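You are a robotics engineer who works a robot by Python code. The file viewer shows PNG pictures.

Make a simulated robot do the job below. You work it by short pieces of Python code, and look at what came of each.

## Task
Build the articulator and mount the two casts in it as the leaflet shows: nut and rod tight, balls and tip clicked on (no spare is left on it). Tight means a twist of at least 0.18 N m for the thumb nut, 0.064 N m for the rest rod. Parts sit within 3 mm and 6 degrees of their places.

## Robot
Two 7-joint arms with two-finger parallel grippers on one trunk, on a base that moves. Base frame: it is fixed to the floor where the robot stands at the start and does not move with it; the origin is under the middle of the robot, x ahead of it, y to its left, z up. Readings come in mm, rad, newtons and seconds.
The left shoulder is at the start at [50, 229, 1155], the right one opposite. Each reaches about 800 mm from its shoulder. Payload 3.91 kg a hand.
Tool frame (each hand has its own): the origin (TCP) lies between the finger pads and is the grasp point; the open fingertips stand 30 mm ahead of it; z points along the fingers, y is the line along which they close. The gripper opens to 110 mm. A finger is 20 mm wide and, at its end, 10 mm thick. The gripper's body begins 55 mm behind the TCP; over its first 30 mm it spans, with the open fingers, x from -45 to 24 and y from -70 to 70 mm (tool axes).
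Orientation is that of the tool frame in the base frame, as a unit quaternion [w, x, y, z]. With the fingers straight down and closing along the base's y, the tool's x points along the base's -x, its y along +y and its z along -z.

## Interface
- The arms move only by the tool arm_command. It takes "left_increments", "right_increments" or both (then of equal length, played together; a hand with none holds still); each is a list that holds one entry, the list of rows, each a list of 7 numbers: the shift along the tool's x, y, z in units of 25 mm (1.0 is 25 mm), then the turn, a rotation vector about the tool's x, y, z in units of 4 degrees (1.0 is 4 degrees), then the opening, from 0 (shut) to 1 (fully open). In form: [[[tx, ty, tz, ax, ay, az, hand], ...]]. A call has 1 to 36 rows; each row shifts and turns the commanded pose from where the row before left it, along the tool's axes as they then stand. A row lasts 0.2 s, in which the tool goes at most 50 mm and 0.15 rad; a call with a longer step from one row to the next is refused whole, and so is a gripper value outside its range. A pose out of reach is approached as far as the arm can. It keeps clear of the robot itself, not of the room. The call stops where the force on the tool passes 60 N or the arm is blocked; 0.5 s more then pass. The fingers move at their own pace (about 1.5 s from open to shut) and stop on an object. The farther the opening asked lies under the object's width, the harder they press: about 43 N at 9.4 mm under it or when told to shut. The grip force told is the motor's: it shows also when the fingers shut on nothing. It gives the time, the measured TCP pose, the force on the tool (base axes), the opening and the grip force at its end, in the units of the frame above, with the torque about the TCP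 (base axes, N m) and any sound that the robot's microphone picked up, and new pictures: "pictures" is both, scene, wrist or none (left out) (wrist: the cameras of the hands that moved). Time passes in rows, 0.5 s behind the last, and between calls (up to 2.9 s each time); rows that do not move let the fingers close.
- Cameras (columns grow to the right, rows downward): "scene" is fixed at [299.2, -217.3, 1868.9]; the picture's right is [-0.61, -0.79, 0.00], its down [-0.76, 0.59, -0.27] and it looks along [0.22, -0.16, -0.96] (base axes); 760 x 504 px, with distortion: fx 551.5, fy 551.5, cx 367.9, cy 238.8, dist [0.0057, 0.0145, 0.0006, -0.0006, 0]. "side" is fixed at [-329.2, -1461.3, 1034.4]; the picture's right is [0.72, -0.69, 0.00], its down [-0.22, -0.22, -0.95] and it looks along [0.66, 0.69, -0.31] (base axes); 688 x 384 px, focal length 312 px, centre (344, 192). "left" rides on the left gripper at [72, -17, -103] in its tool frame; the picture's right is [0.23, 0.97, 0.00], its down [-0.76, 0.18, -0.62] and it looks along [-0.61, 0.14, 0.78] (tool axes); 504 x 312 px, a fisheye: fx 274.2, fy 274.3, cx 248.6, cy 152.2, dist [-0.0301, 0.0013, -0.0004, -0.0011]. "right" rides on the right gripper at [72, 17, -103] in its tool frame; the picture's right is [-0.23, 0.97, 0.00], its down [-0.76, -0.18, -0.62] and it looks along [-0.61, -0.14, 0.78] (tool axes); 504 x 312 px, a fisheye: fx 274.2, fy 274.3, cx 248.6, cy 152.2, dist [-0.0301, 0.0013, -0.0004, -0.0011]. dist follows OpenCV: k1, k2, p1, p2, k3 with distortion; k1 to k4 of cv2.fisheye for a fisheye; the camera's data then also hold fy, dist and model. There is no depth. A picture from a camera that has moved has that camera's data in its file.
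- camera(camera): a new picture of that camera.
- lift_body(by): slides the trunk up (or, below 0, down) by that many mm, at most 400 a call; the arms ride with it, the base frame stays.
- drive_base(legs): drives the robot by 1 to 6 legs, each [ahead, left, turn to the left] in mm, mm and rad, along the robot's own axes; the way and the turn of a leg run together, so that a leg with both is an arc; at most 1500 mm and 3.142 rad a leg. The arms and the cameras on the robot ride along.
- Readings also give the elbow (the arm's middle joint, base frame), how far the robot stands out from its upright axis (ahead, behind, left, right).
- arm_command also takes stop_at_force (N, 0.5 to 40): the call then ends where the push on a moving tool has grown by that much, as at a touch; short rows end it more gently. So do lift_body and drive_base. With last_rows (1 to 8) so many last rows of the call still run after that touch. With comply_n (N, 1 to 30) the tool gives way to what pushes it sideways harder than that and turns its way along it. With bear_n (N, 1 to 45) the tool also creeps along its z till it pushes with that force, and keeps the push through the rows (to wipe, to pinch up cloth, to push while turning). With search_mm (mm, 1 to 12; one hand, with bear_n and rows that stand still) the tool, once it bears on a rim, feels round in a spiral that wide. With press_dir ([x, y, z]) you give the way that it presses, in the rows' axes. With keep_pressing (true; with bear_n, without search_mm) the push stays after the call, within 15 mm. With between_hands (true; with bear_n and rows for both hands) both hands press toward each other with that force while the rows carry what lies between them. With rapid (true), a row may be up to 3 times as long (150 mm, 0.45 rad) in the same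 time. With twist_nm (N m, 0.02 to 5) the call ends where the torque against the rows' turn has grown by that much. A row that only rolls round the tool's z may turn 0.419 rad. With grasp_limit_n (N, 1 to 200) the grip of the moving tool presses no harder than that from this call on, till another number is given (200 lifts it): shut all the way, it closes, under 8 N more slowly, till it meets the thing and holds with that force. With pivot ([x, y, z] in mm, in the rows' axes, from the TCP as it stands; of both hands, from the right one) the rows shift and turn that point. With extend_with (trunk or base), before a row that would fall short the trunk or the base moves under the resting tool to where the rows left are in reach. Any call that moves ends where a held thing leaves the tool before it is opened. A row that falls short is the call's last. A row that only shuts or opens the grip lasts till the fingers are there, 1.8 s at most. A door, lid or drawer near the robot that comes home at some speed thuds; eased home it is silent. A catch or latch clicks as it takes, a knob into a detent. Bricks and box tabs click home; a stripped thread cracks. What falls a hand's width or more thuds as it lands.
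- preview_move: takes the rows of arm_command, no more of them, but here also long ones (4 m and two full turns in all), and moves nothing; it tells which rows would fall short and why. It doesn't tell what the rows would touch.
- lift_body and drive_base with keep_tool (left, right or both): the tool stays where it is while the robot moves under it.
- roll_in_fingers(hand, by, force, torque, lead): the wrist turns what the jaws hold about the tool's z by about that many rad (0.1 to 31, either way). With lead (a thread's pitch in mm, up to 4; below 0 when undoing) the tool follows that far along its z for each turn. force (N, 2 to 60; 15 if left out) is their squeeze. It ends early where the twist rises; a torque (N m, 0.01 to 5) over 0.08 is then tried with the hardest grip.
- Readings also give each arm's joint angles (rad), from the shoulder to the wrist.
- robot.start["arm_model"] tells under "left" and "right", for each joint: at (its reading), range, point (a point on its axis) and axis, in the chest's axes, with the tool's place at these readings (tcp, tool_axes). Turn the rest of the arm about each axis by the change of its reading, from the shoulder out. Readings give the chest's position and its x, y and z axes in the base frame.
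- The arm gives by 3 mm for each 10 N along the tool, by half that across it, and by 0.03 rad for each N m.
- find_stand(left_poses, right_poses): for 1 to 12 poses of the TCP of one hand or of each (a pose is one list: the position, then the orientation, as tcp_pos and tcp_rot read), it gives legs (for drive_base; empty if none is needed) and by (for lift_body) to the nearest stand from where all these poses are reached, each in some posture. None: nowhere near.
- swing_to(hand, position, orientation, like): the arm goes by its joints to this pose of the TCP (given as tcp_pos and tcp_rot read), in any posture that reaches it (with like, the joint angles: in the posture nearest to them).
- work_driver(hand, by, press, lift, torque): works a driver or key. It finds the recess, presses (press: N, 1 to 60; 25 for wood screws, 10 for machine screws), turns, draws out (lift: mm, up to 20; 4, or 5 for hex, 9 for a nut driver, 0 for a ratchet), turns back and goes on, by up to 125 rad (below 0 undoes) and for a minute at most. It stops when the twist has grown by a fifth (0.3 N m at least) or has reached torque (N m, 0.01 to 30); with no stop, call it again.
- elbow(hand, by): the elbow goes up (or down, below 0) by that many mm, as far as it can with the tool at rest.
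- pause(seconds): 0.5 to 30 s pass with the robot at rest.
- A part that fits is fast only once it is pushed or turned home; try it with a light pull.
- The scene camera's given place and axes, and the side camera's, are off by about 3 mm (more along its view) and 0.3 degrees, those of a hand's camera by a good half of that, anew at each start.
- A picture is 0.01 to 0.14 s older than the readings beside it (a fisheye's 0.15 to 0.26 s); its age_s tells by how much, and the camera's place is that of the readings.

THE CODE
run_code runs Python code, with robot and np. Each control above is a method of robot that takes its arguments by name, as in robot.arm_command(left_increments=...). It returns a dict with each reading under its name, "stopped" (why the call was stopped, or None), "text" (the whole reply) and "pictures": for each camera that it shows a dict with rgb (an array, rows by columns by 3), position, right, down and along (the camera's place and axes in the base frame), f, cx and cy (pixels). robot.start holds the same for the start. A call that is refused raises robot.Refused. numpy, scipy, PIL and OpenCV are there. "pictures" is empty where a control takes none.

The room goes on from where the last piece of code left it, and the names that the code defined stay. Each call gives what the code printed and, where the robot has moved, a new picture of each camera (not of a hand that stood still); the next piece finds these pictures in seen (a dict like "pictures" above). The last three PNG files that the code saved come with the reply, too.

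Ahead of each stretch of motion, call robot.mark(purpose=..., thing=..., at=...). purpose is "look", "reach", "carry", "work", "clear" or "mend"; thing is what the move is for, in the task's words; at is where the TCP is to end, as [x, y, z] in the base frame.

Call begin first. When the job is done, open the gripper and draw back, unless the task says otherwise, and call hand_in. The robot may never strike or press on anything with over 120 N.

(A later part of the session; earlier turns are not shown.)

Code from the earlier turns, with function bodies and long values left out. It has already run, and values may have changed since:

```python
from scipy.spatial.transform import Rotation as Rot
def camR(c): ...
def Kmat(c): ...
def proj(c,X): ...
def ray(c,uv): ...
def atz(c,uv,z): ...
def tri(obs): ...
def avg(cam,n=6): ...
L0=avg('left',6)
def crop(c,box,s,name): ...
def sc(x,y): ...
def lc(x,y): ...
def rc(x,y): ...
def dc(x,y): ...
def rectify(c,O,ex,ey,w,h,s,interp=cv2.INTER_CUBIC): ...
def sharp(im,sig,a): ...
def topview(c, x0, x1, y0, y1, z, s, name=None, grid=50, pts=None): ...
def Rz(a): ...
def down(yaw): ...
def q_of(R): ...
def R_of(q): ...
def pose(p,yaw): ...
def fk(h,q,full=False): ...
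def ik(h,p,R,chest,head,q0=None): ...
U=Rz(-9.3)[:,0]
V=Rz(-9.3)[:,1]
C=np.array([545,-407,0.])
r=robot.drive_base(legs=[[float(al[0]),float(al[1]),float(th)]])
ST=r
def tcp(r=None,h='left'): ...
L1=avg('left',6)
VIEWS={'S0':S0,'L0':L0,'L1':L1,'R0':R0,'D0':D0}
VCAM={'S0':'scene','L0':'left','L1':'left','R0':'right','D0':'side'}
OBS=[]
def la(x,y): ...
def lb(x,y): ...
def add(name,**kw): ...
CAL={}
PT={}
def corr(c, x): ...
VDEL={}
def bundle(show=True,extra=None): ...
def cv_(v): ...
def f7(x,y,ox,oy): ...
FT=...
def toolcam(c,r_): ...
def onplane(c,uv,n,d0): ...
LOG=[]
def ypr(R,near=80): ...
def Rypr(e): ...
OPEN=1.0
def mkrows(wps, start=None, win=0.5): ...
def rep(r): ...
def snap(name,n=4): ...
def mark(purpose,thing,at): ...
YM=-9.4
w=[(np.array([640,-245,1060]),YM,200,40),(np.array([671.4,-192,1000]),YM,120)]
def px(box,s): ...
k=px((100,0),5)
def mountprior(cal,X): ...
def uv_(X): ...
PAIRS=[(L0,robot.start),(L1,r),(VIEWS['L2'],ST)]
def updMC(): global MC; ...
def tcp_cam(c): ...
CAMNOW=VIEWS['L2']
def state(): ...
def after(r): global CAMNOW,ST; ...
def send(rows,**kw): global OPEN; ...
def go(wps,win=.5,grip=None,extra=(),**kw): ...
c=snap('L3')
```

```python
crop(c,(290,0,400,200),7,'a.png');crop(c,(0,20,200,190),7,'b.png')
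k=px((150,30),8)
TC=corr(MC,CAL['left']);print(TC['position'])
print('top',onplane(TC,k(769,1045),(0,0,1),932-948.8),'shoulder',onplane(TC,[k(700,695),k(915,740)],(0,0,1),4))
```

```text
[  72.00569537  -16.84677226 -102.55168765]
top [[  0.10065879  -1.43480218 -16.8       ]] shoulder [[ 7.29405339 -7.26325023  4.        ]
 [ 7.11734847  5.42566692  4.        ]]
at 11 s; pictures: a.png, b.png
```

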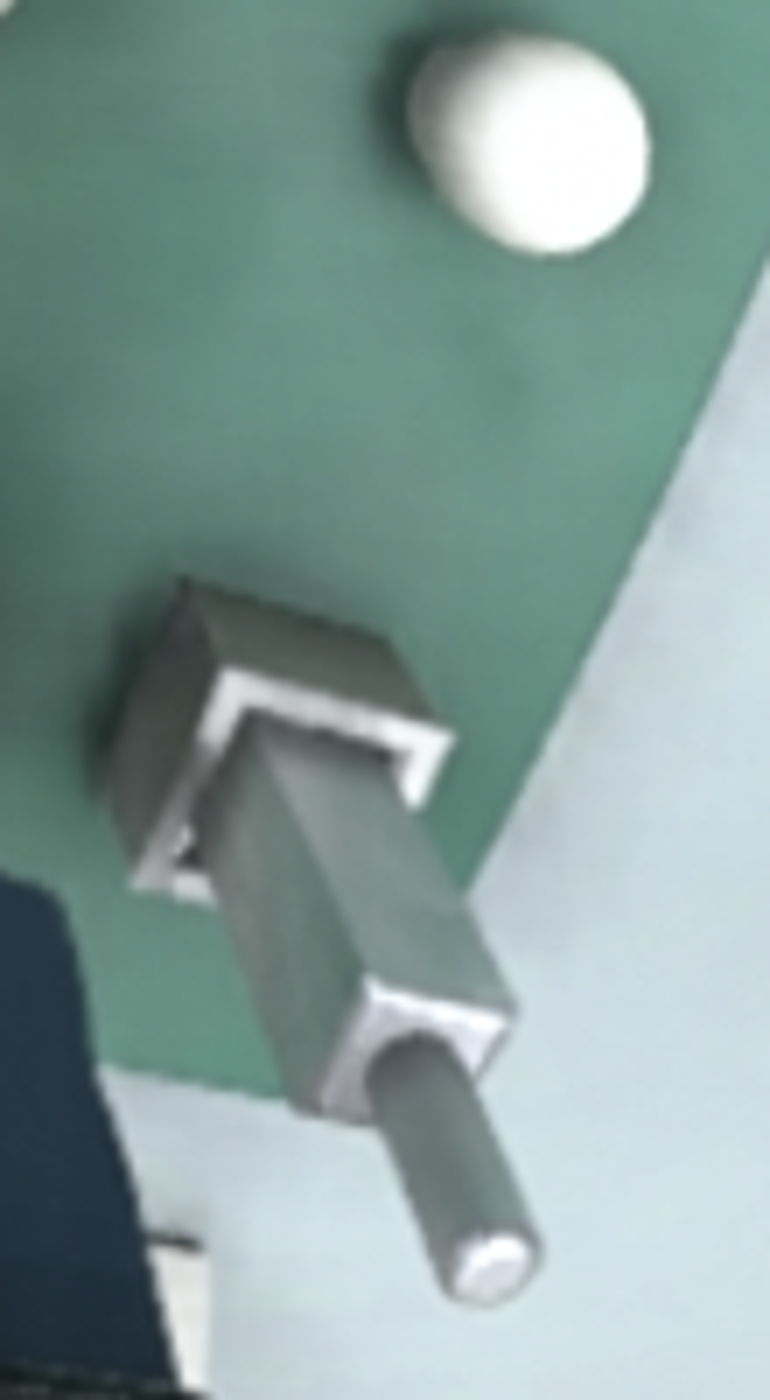

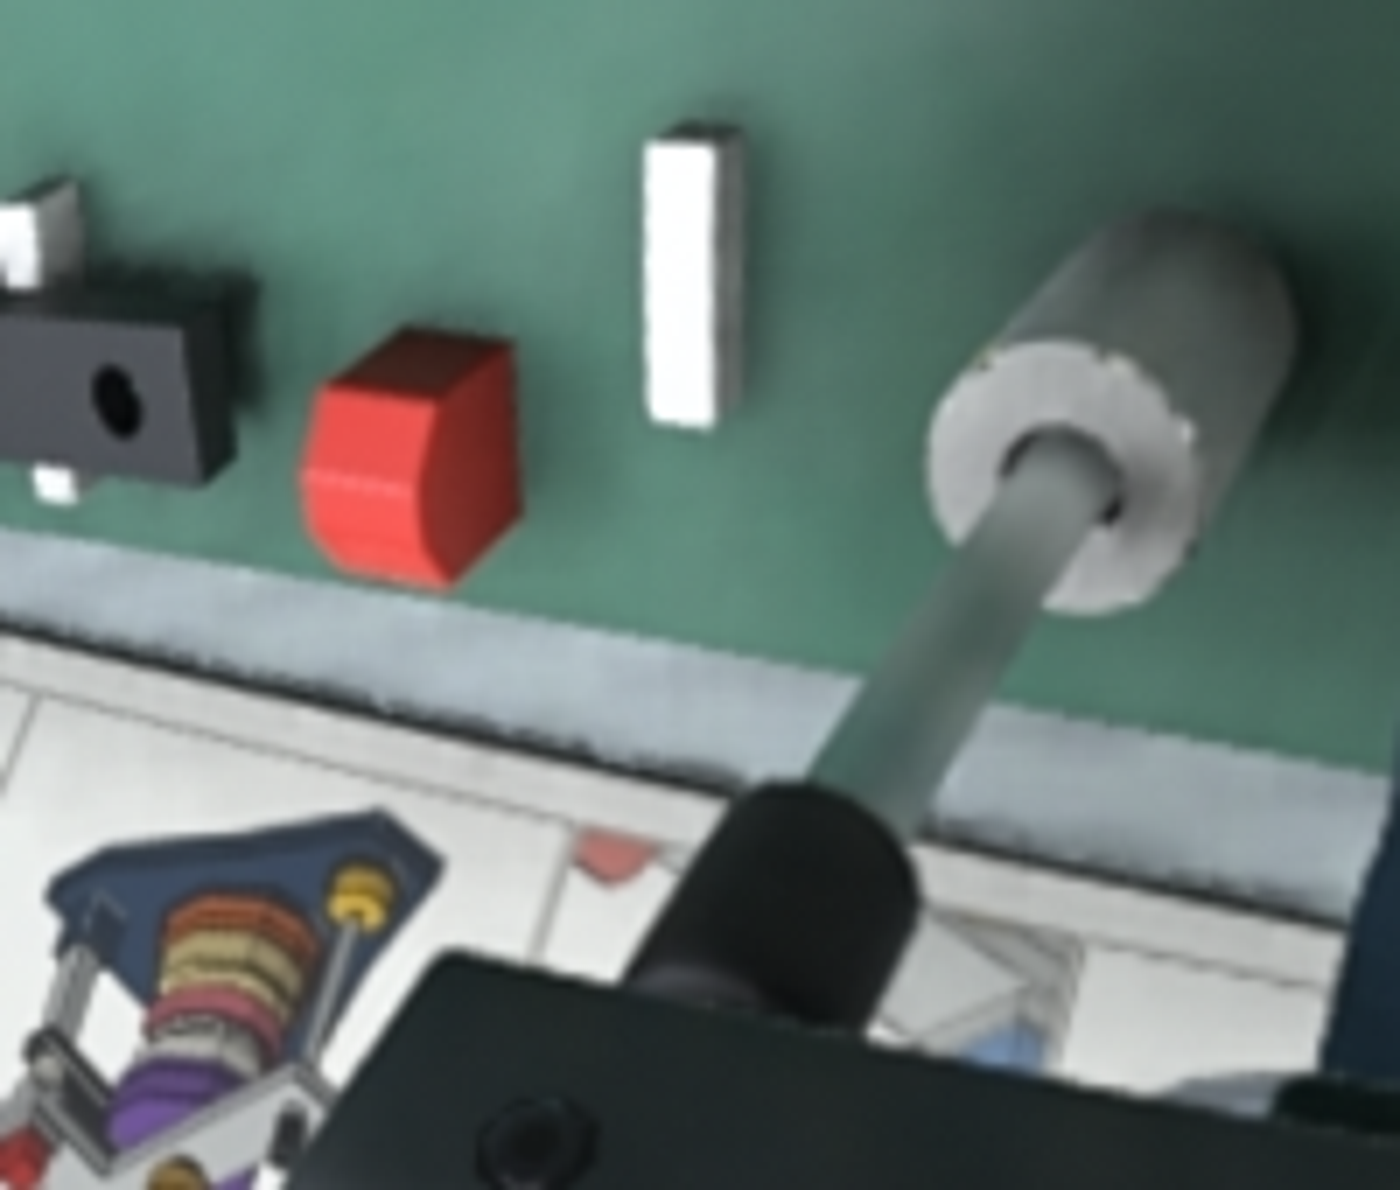

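```python
k=px((290,0),7);add('post1',L3=k(492,1268));add('ball1',L3=k(547,153))
add('h1a',L3=k(229,668),L2=px((100,0),5)(1027,289));add('h1b',L3=k(456,737),L2=px((100,0),5)(1157,325));add('h1c',L3=k(130,886),L2=px((100,0),5)(985,411))
k=px((0,20),7);add('barL',L3=k(118,402));add('white',L3=k(681,284));add('pinHold',L3=k(1062,476))
k=px((150,30),8);k2=px((100,0),5)
YZERO=[(k(769,1045),-16.8),((k(700,695)+k(915,740))/2,4)]
def mountprior(cal,X):
    c=corr(MC,cal['left']);res=list((c['position']-[72,-17,-103])/.6)
    for uv,z in YZERO: res.append(atz(c,uv,z)[0,1]/.4)
    P_=np.array([atz(c,uv,30)[0] for X_,uv in FT])
    res+= [P_[:,1].mean()/.5,P_[:,0].mean()/.8]
    return np.array(res)
bundle(extra=mountprior,show=False);print(CAL['left'][:3],np.degrees(CAL['left'][3:]),mountprior(CAL,None).round(2));print({v:VDEL[v].round(3) for v in VDEL})
for n in ('post1','post2','sockF','sockN','ball1','ball2'): print(n,PT[n].round(1))
# dead-reckoned command
def integ(p,R,rows):
    for w_ in rows:
        p=p+R@(np.array(w_[:3])*25);R=R@Rot.from_rotvec(np.radians(4*np.array(w_[3:6]))).as_matrix()
    return p,R
CMD=(np.array([671.4,-192,1000])+(tcp_cam(L1)[0]-tcp(r)[0])+np.array([673,-191.7,932])-np.array([673.07,-193.28,999.63]),Rypr(np.array([-9.4+.46,-.09,-.11])))
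print(CMD[0],ypr(CMD[1]),state())
```

```text
[0.38697797 1.64464955 1.17910637] [-0.22322894 -0.00107236  0.03278475] [-0.18  1.74 -0.12 -1.21 -0.09  0.23 -0.01]
{'L0': array([ 0.226, -0.068,  0.031,  0.   ,  0.002,  0.001]), 'L1': array([-0.081,  0.173,  0.345, -0.001, -0.002, -0.   ]), 'R0': array([-0.039, -0.044, -0.11 ,  0.   ,  0.   ,  0.   ]), 'L2': array([-0.261, -0.622, -0.367,  0.002, -0.002,  0.   ]), 'L3': array([ 0.144,  0.619,  0.127, -0.001,  0.001, -0.   ])}
post1 [ 681.3 -137.3  948.5]
post2 [ 672.4 -191.   948.2]
sockF [ 567.2 -319.7  900.6]
sockN [ 457.4 -301.6  902.3]
ball1 [ 617.5 -126.4  884.1]
ball2 [ 607.5 -180.4  884.6]
[ 671.17566009 -191.17480903  932.97560686] [-8.94 -0.09 -0.11] (array([ 670.83740918, -192.42565046,  932.04599043]), array([-8.74448823,  0.08808217,  0.09431642]))
at 11 s; pictures: none, as the robot has not moved
```

```python
def send(rows,gain=.4,**kw):
    global OPEN,CMD
    r=robot.arm_command(left_increments=[rows],pictures='wrist',**kw);OPEN=rows[-1][6];after(r)
    p,R=integ(*CMD,rows);pm,Rm=tcp_cam(CAMNOW)
    if r['stopped'] or 'bear_n' in kw or 'comply_n' in kw: CMD=(pm,Rm)
    else:
        print('   meas-cmd',(pm-p).round(2),(ypr(Rm)-ypr(R)).round(2))
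        CMD=(p+gain*(pm-p),Rot.from_rotvec(gain*Rot.from_matrix(Rm@R.T).as_rotvec()).as_matrix()@R)
    return r
def go(wps,win=.5,grip=None,extra=(),meas=False,**kw):
    rows=mkrows(wps,win=win,start=None if meas else (CMD[0],ypr(CMD[1])))
    if grip is not None: rows.append([0,0,0,0,0,0,grip/110])
    rows+=list(extra)
    assert len(rows)<=36,len(rows)
    t=robot.preview_move(left_increments=[rows])['text']
    if t!='every row is in reach': raise Exception(t)
    return send(rows,**kw)
A=np.array
mark('carry','first post',(567.3,-319.8,943))
p0=CMD[0]
go([(p0+[0,0,50],YM,80),(A([615,-215,984]),YM,150),(A([567.3,-319.8,980]),YM,150),(A([567.3,-319.8,972]),YM,40)])
c=snap('L4');crop(c,(170,0,330,140),9,'a.png')
```

```text
t 13.9 stop None pos [ 568.  -320.7  971.3] ypr [-9.29  0.01  0.11] F [0.5, -0.2, 0.0] T [-0.02, 0.02, 0.0] open 12.6 grip 42.8 q [ 1.72  0.93 -1.75  1.76 -1.49  1.5  -2.22]
   >> ["left joints allow a turn about the tool's z of: [0.698, -5.236]"]
   by cam [ 567.93 -321.09  971.75] [-9.32  0.06  0.05]
   meas-cmd [ 0.63 -1.29 -0.25] [0.08 0.06 0.05]
L4 cam in tool [  73.69  -17.11 -103.62] [0.2264 0.974  0.0018] [-0.6068  0.1396  0.7825]
at 14 s; pictures: scene, left, side, a.png
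```

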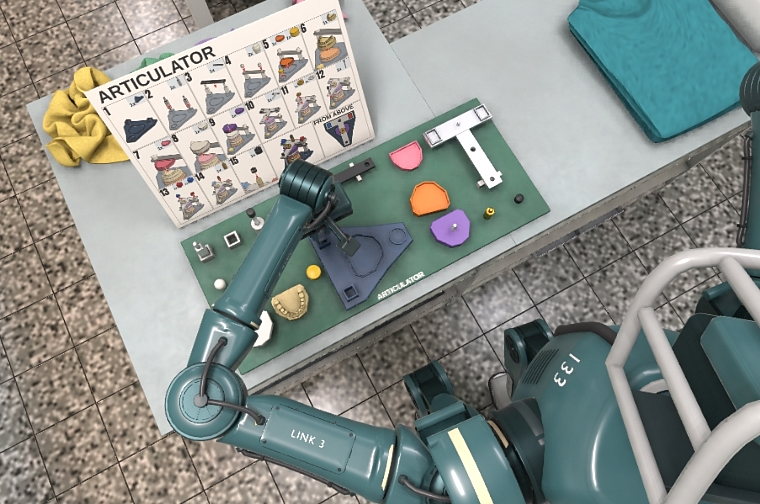

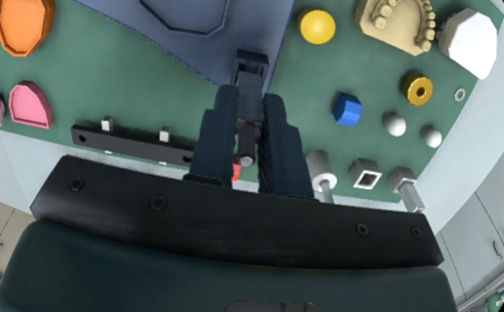

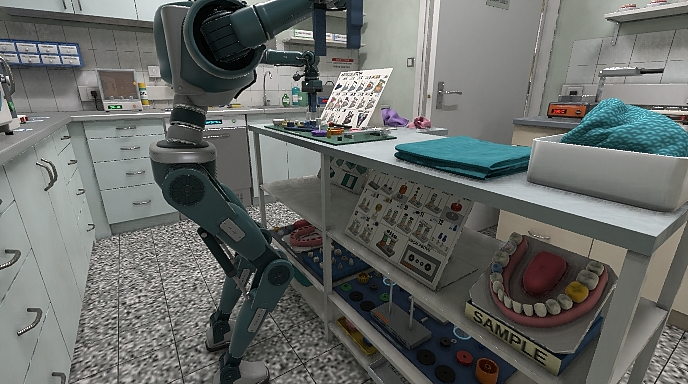

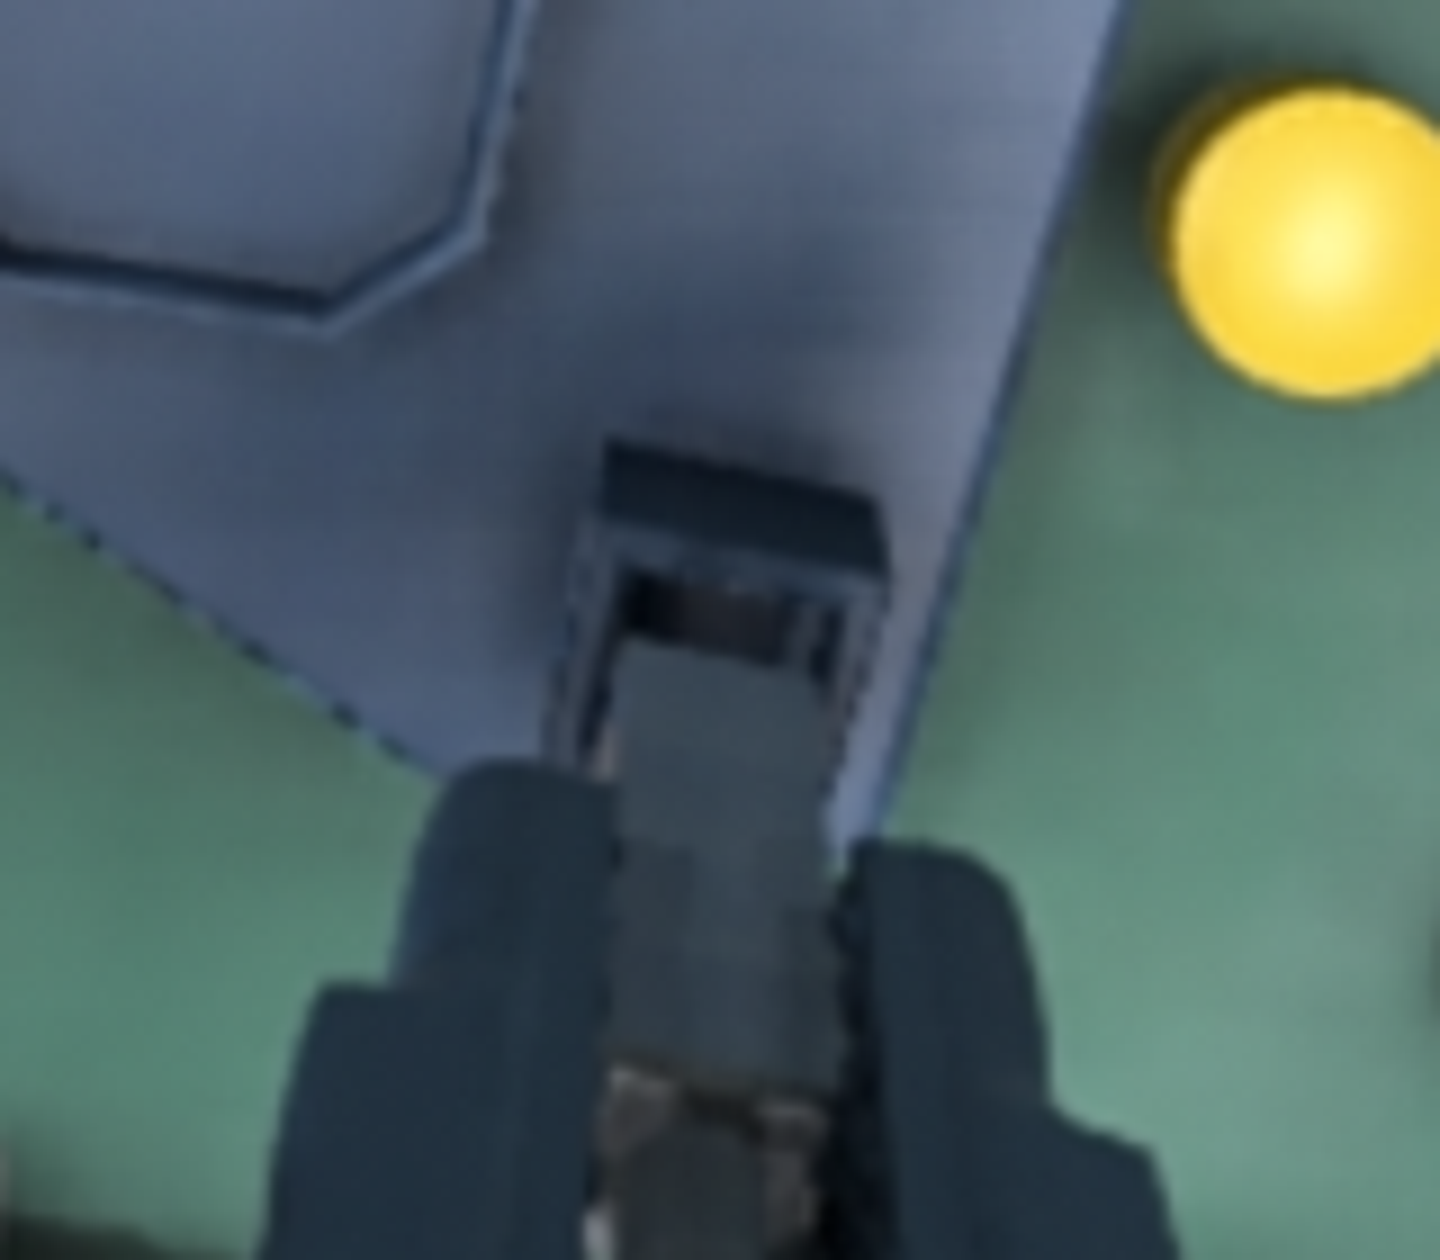

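```python
k=px((170,0),9)
add('yellow',L4=k(1328,243))
crop(c,(320,0,504,220),6,'a.png');crop(c,(0,0,200,180),7,'b.png')
TC=corr(MC,CAL['left'])
for z in (62,64): print('post bottom',atz(TC,[k(622,637),k(815,680)],z).round(2))
for zt in (900,902):
    print('socket',atz(TC,[k(588,510),k(890,578),k(622,567),k(850,608)],971.7-zt).round(2))
print('socket foot',atz(TC,[k(607,438),k(876,502)],971.7-878).round(2))
```

```text
post bottom [[ 6.57 -7.47 62.  ]
 [ 6.41  6.73 62.  ]]
post bottom [[ 5.78 -7.37 64.  ]
 [ 5.62  7.01 64.  ]]
socket [[ 12.28 -11.6   71.7 ]
 [ 12.08  11.45  71.7 ]
 [  8.34  -8.18  71.7 ]
 [  8.98   9.16  71.7 ]]
socket [[ 12.96 -11.65  69.7 ]
 [ 12.77  11.14  69.7 ]
 [  9.07  -8.27  69.7 ]
 [  9.7    8.87  69.7 ]]
socket foot [[ 11.4  -10.85  93.7 ]
 [ 10.94  12.02  93.7 ]]
at 14 s; pictures: a.png, b.png
```

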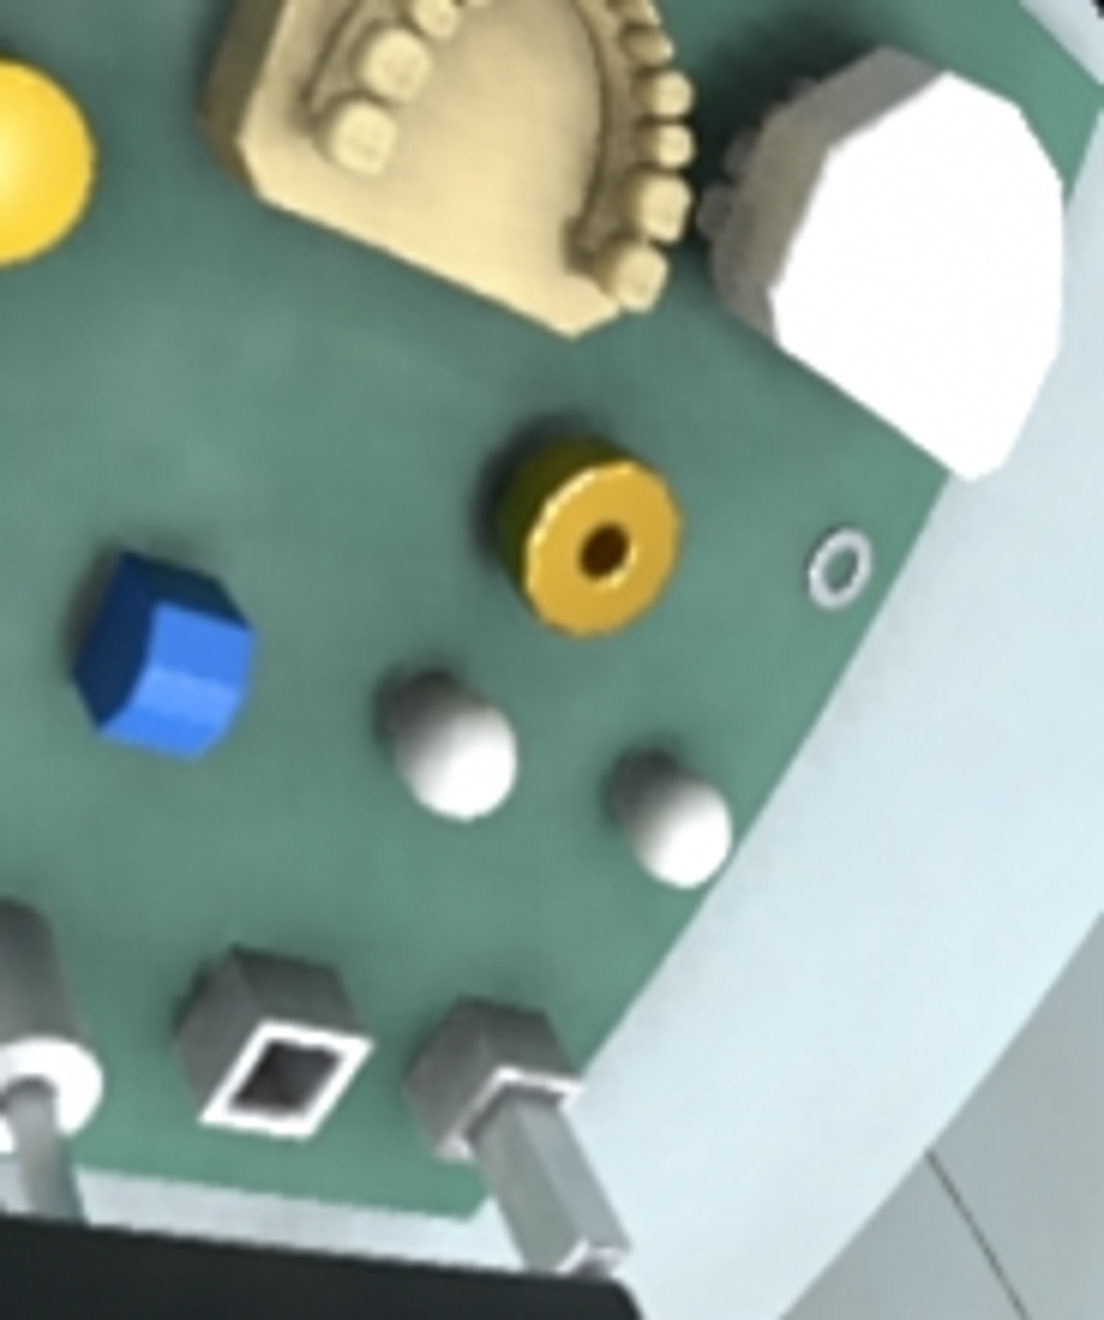

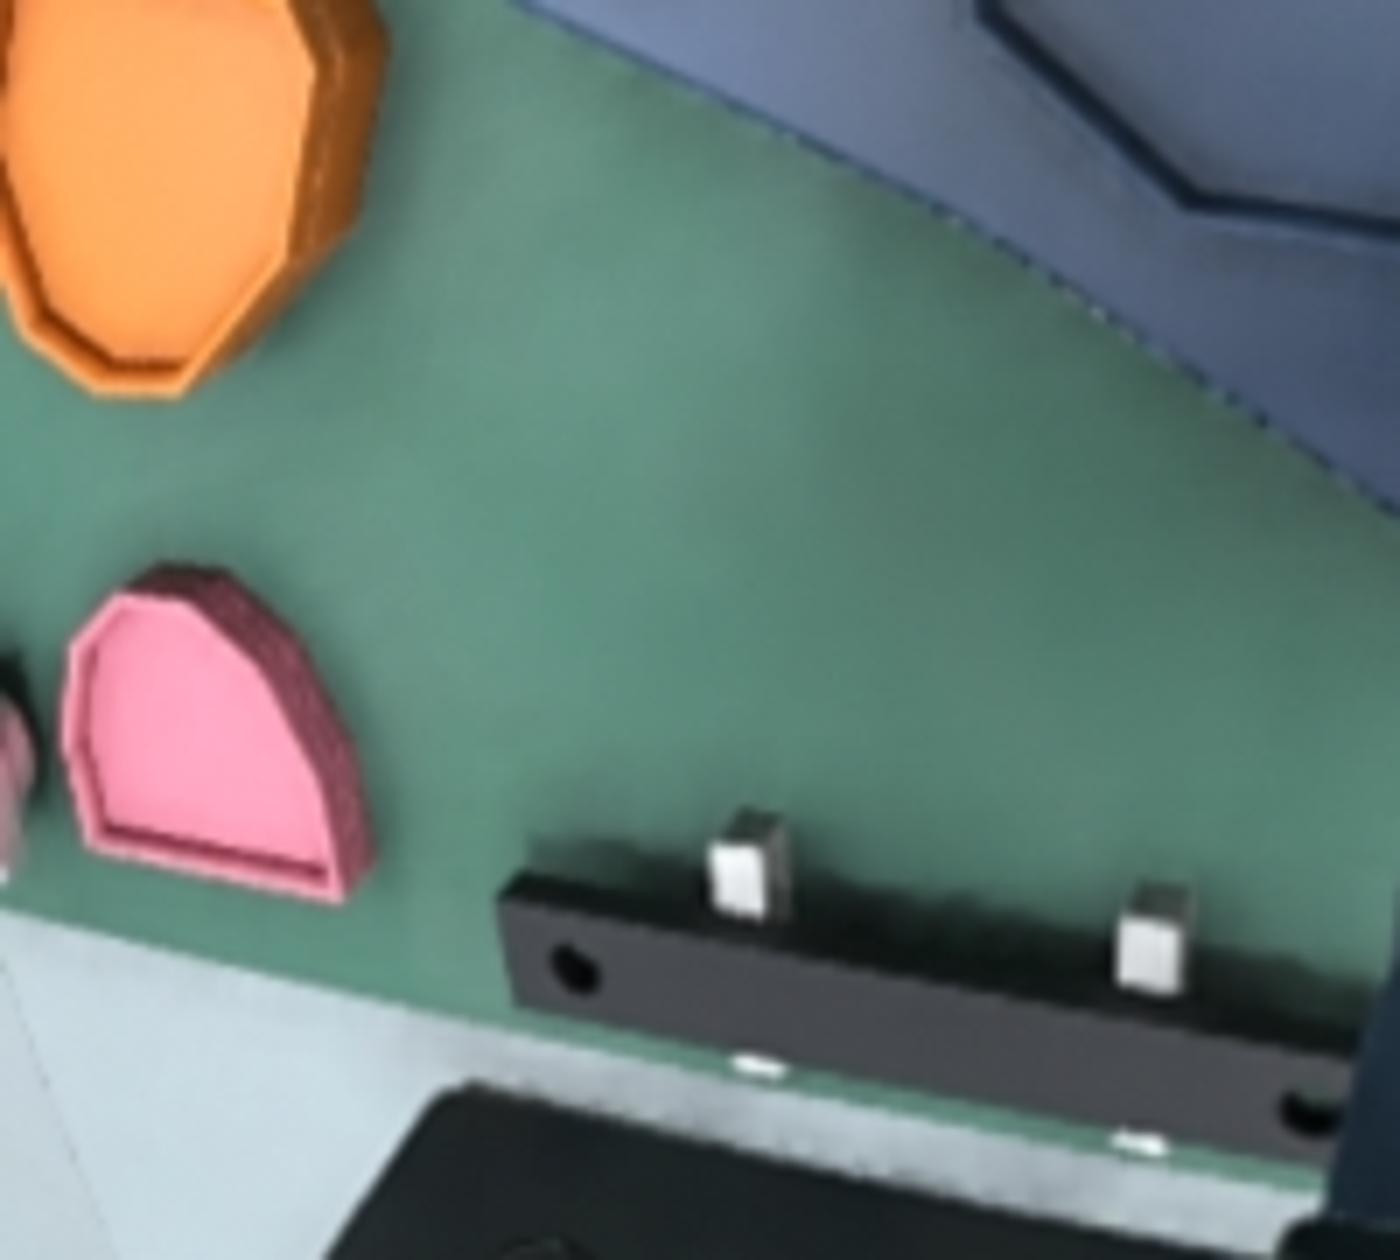

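```python
k=px((320,0),6);add('nut',L4=k(604,551));add('washer',L4=k(840,568));add('ball2',L4=k(462,760));add('ball1',L4=k(681,833));add('mFL',L4=k(470,1219));add('h1a',L4=k(497,1069));add('h1b',L4=k(584,1083))
k=px((0,0),7);add('barR',L4=k(576,969))
def tv(v): return CMD[1]@A(v,float)
p=state()[0]+tv([1.0,.4,0]);e=state()[1]
go([(A([p[0],p[1],966]),e,25),(A([p[0],p[1],937]),e,25)],meas=True,stop_at_force=6)
c=snap('L5');crop(c,(170,0,330,140),9,'a.png')
```

```text
t 16.1 stop stopped in row 9 (left hand): the force on the tool changed by as much as was asked; the commanded pose now lies on the row's line, as far along as the tool got pos [ 565.9 -319.9  946.5] ypr [-9.4   0.2  -0.36] F [-1.7, -2.5, 0.3] T [-0.1, 0.09, -0.01] open 12.6 grip 42.8 q [ 1.67  0.94 -1.76  1.76 -1.52  1.45 -2.22]
   >> ["left joints allow a turn about the tool's z of: [0.698, -5.236]", "stopped in row 9 (left hand): the force on the tool changed by as much as was asked; the commanded pose now lies on the row's line, as far along as the tool got"]
   by cam [ 565.65 -319.68  946.04] [-9.4   0.15 -0.27]
L5 cam in tool [  74.21  -16.83 -102.44] [ 2.269e-01  9.739e-01 -6.000e-04] [-0.6083  0.1422  0.7809]
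at 16 s; pictures: scene, left, side, a.png
```

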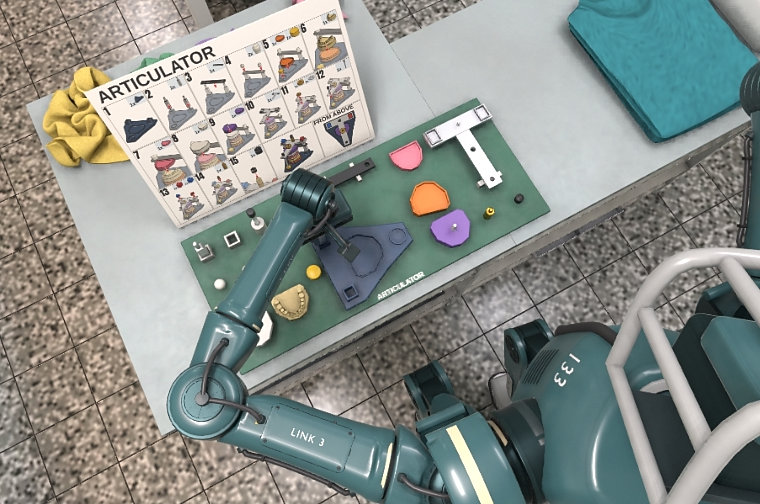

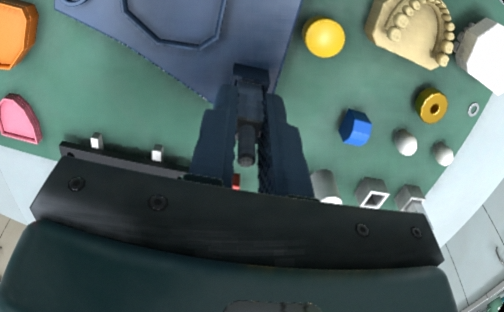

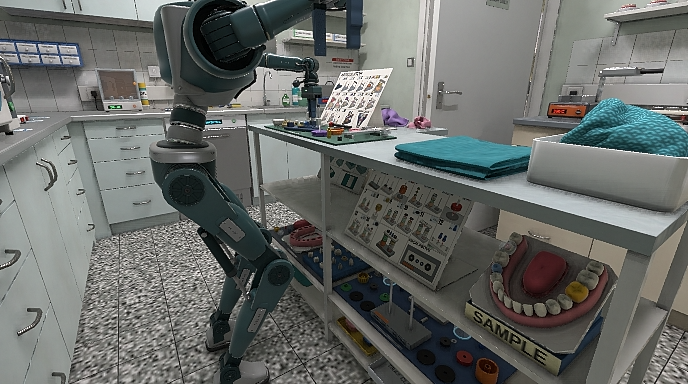

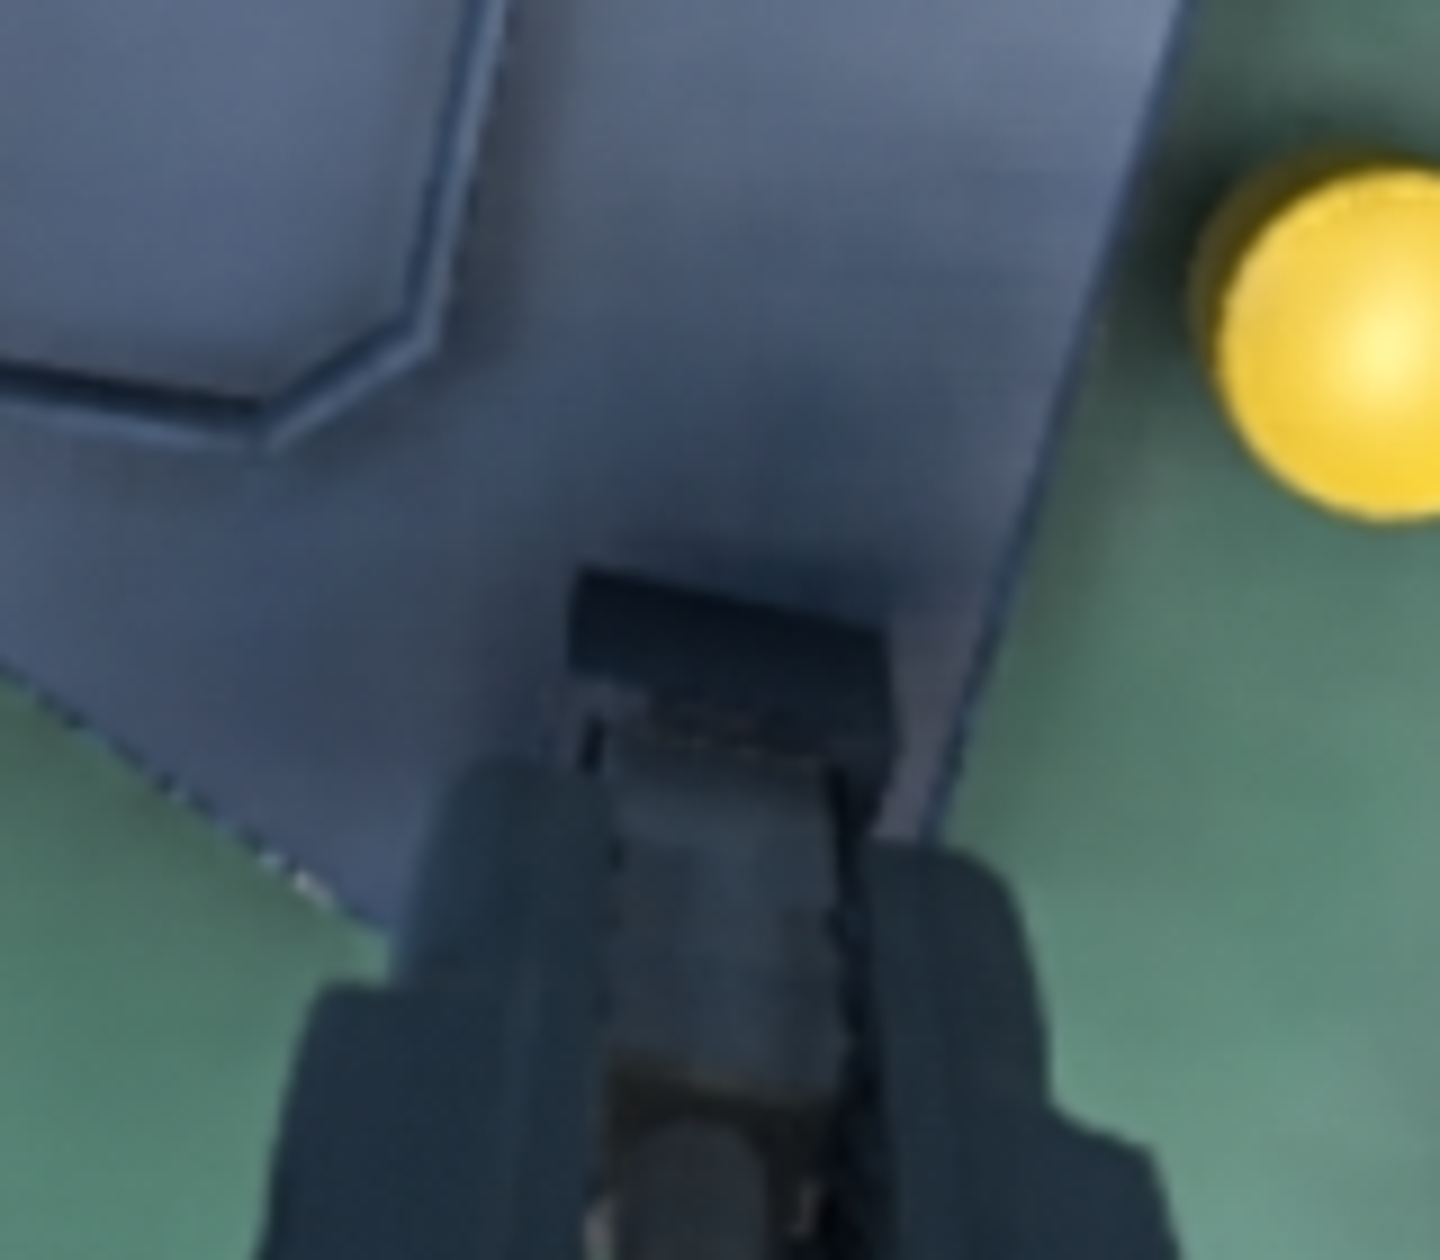

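```python
mark('work','first post',(565.3,-320.4,942))
p,e=state()
go([(p+[-.4,-.7,-1],e,10),(p+[-.4,-.7,-9],e,10)],meas=True,stop_at_force=12)
```

```text
t 17.9 stop stopped in row 6 (left hand): the force on the tool changed by as much as was asked; the commanded pose now lies on the row's line, as far along as the tool got pos [ 566.1 -320.1  946.5] ypr [-9.4   0.21 -0.25] F [-3.2, -0.4, 3.4] T [0.02, 0.15, -0.01] open 12.6 grip 43.1 q [ 1.67  0.93 -1.76  1.76 -1.52  1.46 -2.22]
   >> ["left joints allow a turn about the tool's z of: [0.698, -5.236]", "stopped in row 6 (left hand): the force on the tool changed by as much as was asked; the commanded pose now lies on the row's line, as far along as the tool got"]
   by cam [ 566.62 -320.65  946.65] [-9.37  0.29 -0.2 ]
at 18 s; pictures: scene, side
```

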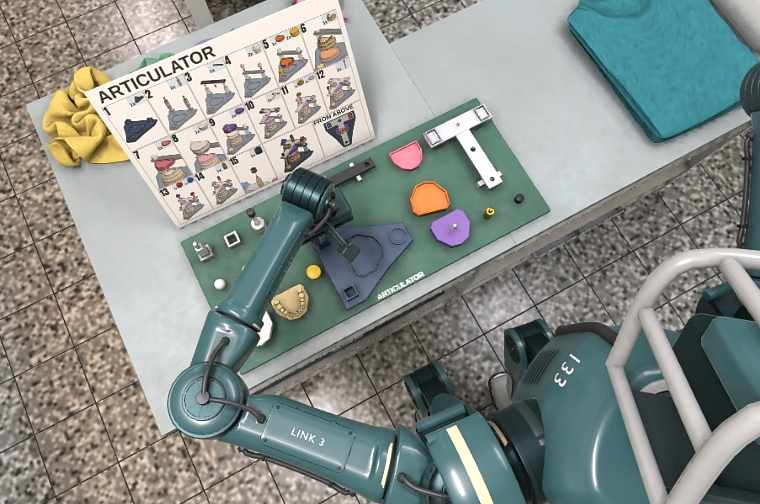

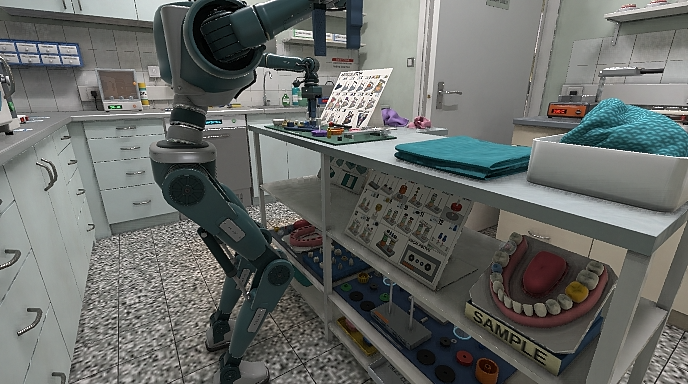

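```python
def release(o): return [0,0,0,0,0,0,o/110]
def go(wps,win=.5,grip=None,extra=(),meas=False,pre=None,**kw):
    global OPEN
    o0=OPEN
    if pre is not None: OPEN=pre/110
    rows=mkrows(wps,win=win,start=None if meas else (CMD[0],ypr(CMD[1])));OPEN=o0
    if pre is not None: rows=[release(pre)]+rows
    if grip is not None: rows.append(release(grip))
    rows+=list(extra)
    assert len(rows)<=36,len(rows)
    t=robot.preview_move(left_increments=[rows])['text']
    if t!='every row is in reach': raise Exception(t)
    return send(rows,**kw)
p,e=state()
mark('clear','first post',p+[0,0,62])
go([(p+[0,0,62],YM,120)],pre=36)
c=snap('L6');crop(c,(170,0,330,140),9,'a.png')
```

```text
t 20.6 stop None pos [ 566.8 -320.9 1008.7] ypr [-9.52 -0.22  0.13] F [0.1, -0.1, -0.7] T [0.0, 0.01, 0.0] open 35.7 grip 0.1 q [ 1.77  0.93 -1.69  1.76 -1.45  1.59 -2.22]
   >> ["left joints allow a turn about the tool's z of: [0.698, -5.236]"]
   by cam [ 566.62 -320.06 1009.03] [-9.44 -0.21  0.11]
   meas-cmd [0.01 0.59 0.38] [-0.04 -0.21  0.11]
L6 cam in tool [  74.03  -16.09 -103.42] [0.2285 0.9735 0.001 ] [-0.6071  0.1417  0.7819]
at 21 s; pictures: scene, left, side, a.png
```

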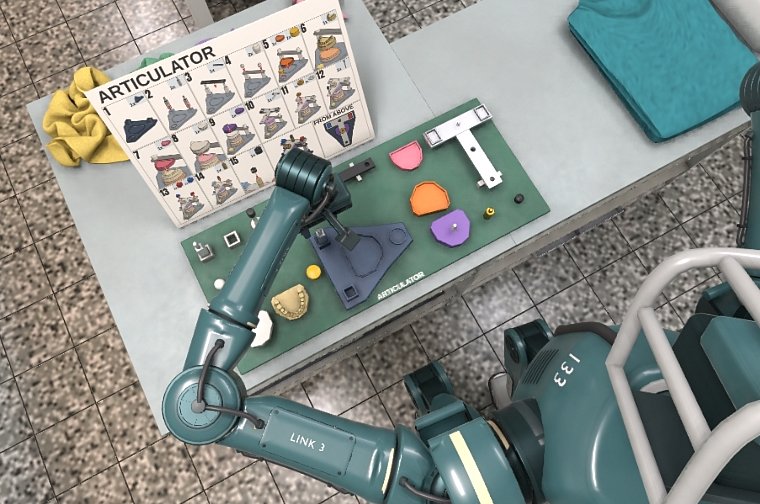

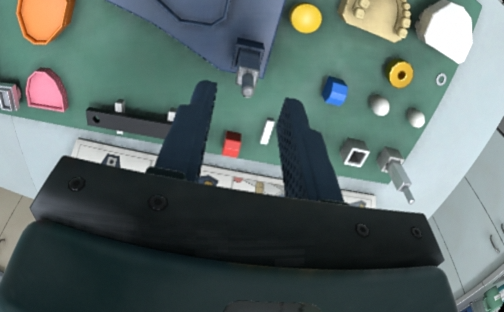

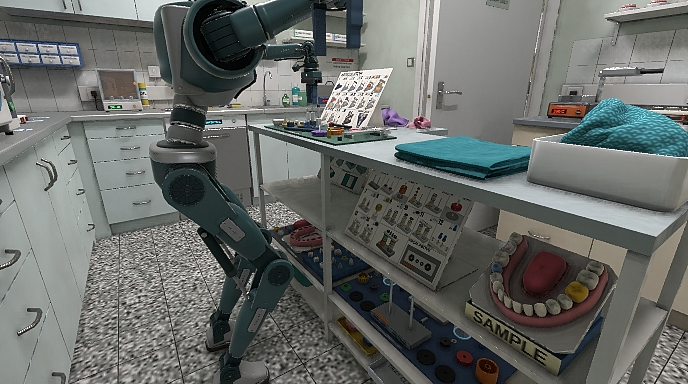

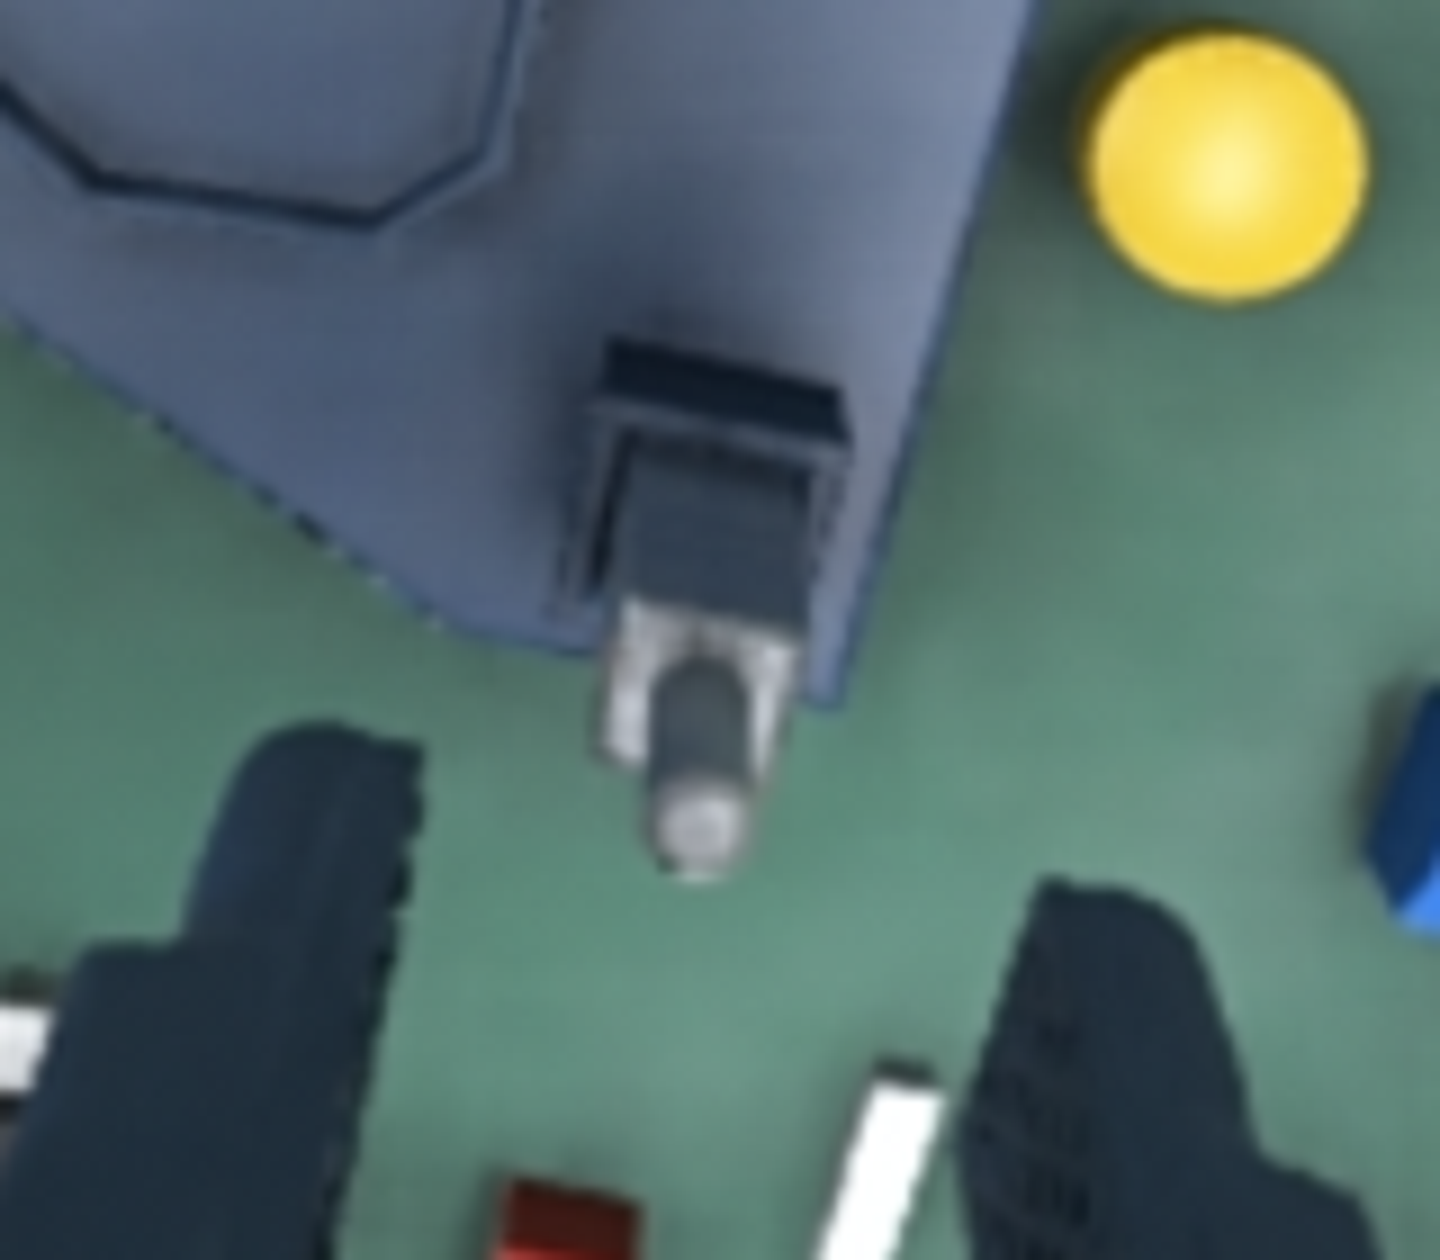

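```python
k=px((170,0),9)
add('yellow',L6=k(1228,167),L5=k(1392,343));add('sfa',L6=k(613,339),L5=k(583,567),L4=k(607,438));add('sfb',L6=k(837,388),L5=k(884,632),L4=k(876,502))
add('sfc',L6=k(593,397),L4=k(588,510));add('sfd',L6=k(853,446),L4=k(890,578))
add('rimA',L6=k(377,228),L5=k(264,428),L4=k(330,316))
postF_top=k(700,827)
crop(c,(320,0,504,220),6,'a.png')
bundle(extra=mountprior,show=False)
print(CAL['left'][:3],np.degrees(CAL['left'][3:]),mountprior(CAL,None).round(2));print({v:VDEL[v].round(3) for v in VDEL})
for n in ('post1','sockF','sockN','ball1','ball2','sfa','sfb','sfc','sfd','rimA','washer','mFL'): print(n,PT[n].round(1))
print(atz(cv_('L6'),postF_top,962.5))
mark('reach','second post',(681.3,-137.3,932))
go([(A([630,-190,1008]),YM,180),(A([681.3,-137.3,998]),YM,150),(A([681.3,-137.3,932]),YM,90)],grip=0)
c=snap('L7');crop(c,(150,30,350,180),8,'b.png')
```

```text
[0.4200688  1.62250164 1.25647343] [-0.20146762 -0.00408784  0.04508592] [-0.26  1.72 -0.18 -1.22 -0.09  0.24  0.04]
{'L0': array([ 0.251, -0.068,  0.04 , -0.   ,  0.002,  0.001]), 'L1': array([-0.106,  0.143,  0.335, -0.001, -0.002, -0.   ]), 'R0': array([-0.04 , -0.052, -0.11 ,  0.   ,  0.   ,  0.   ]), 'L2': array([-0.252, -0.663, -0.396,  0.002, -0.001,  0.   ]), 'L3': array([ 0.154,  0.531,  0.128, -0.001,  0.001, -0.   ]), 'L4': array([ 0.129, -0.04 , -0.013,  0.   , -0.   , -0.   ]), 'L5': array([-0.103,  0.341,  0.083, -0.001, -0.   ,  0.   ]), 'L6': array([-0.051, -0.131, -0.037,  0.   , -0.   , -0.   ])}
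post1 [ 681.3 -137.2  948.3]
sockF [ 567.  -319.7  900.3]
sockN [ 457.3 -301.5  902.1]
ball1 [ 617.4 -126.1  883.4]
ball2 [ 607.5 -180.3  884.1]
sfa [ 554.2 -329.5  880.2]
sfb [ 557.9 -307.5  880.6]
sfc [ 560.  -330.9  881.4]
sfd [ 558.7 -307.3  897.2]
rimA [ 542.7 -351.6  885.7]
washer [ 567.3 -101.3  870.5]
mFL [ 733.  -110.5  867.7]
[[ 566.18168204 -320.16579185  962.5       ]]
t 24.2 stop None pos [ 680.7 -138.1  930.5] ypr [-9.4  -0.35 -0.09] F [0.0, -0.2, -0.8] T [-0.01, -0.05, 0.02] open 12.9 grip 43.0 q [ 1.57  1.02 -1.7   1.14 -1.52  1.45 -2.92]
   >> ["left joints allow a turn about the tool's z of: [0.0, -5.934]"]
   by cam [ 681.19 -138.14  930.37] [-9.35 -0.26  0.03]
   meas-cmd [-0.11 -0.84 -1.63] [ 0.05 -0.26  0.03]
L7 cam in tool [  72.99  -17.11 -103.02] [ 0.2282  0.9736 -0.002 ] [-0.6057  0.1436  0.7826]
at 24 s; pictures: scene, left, side, a.png, b.png
```

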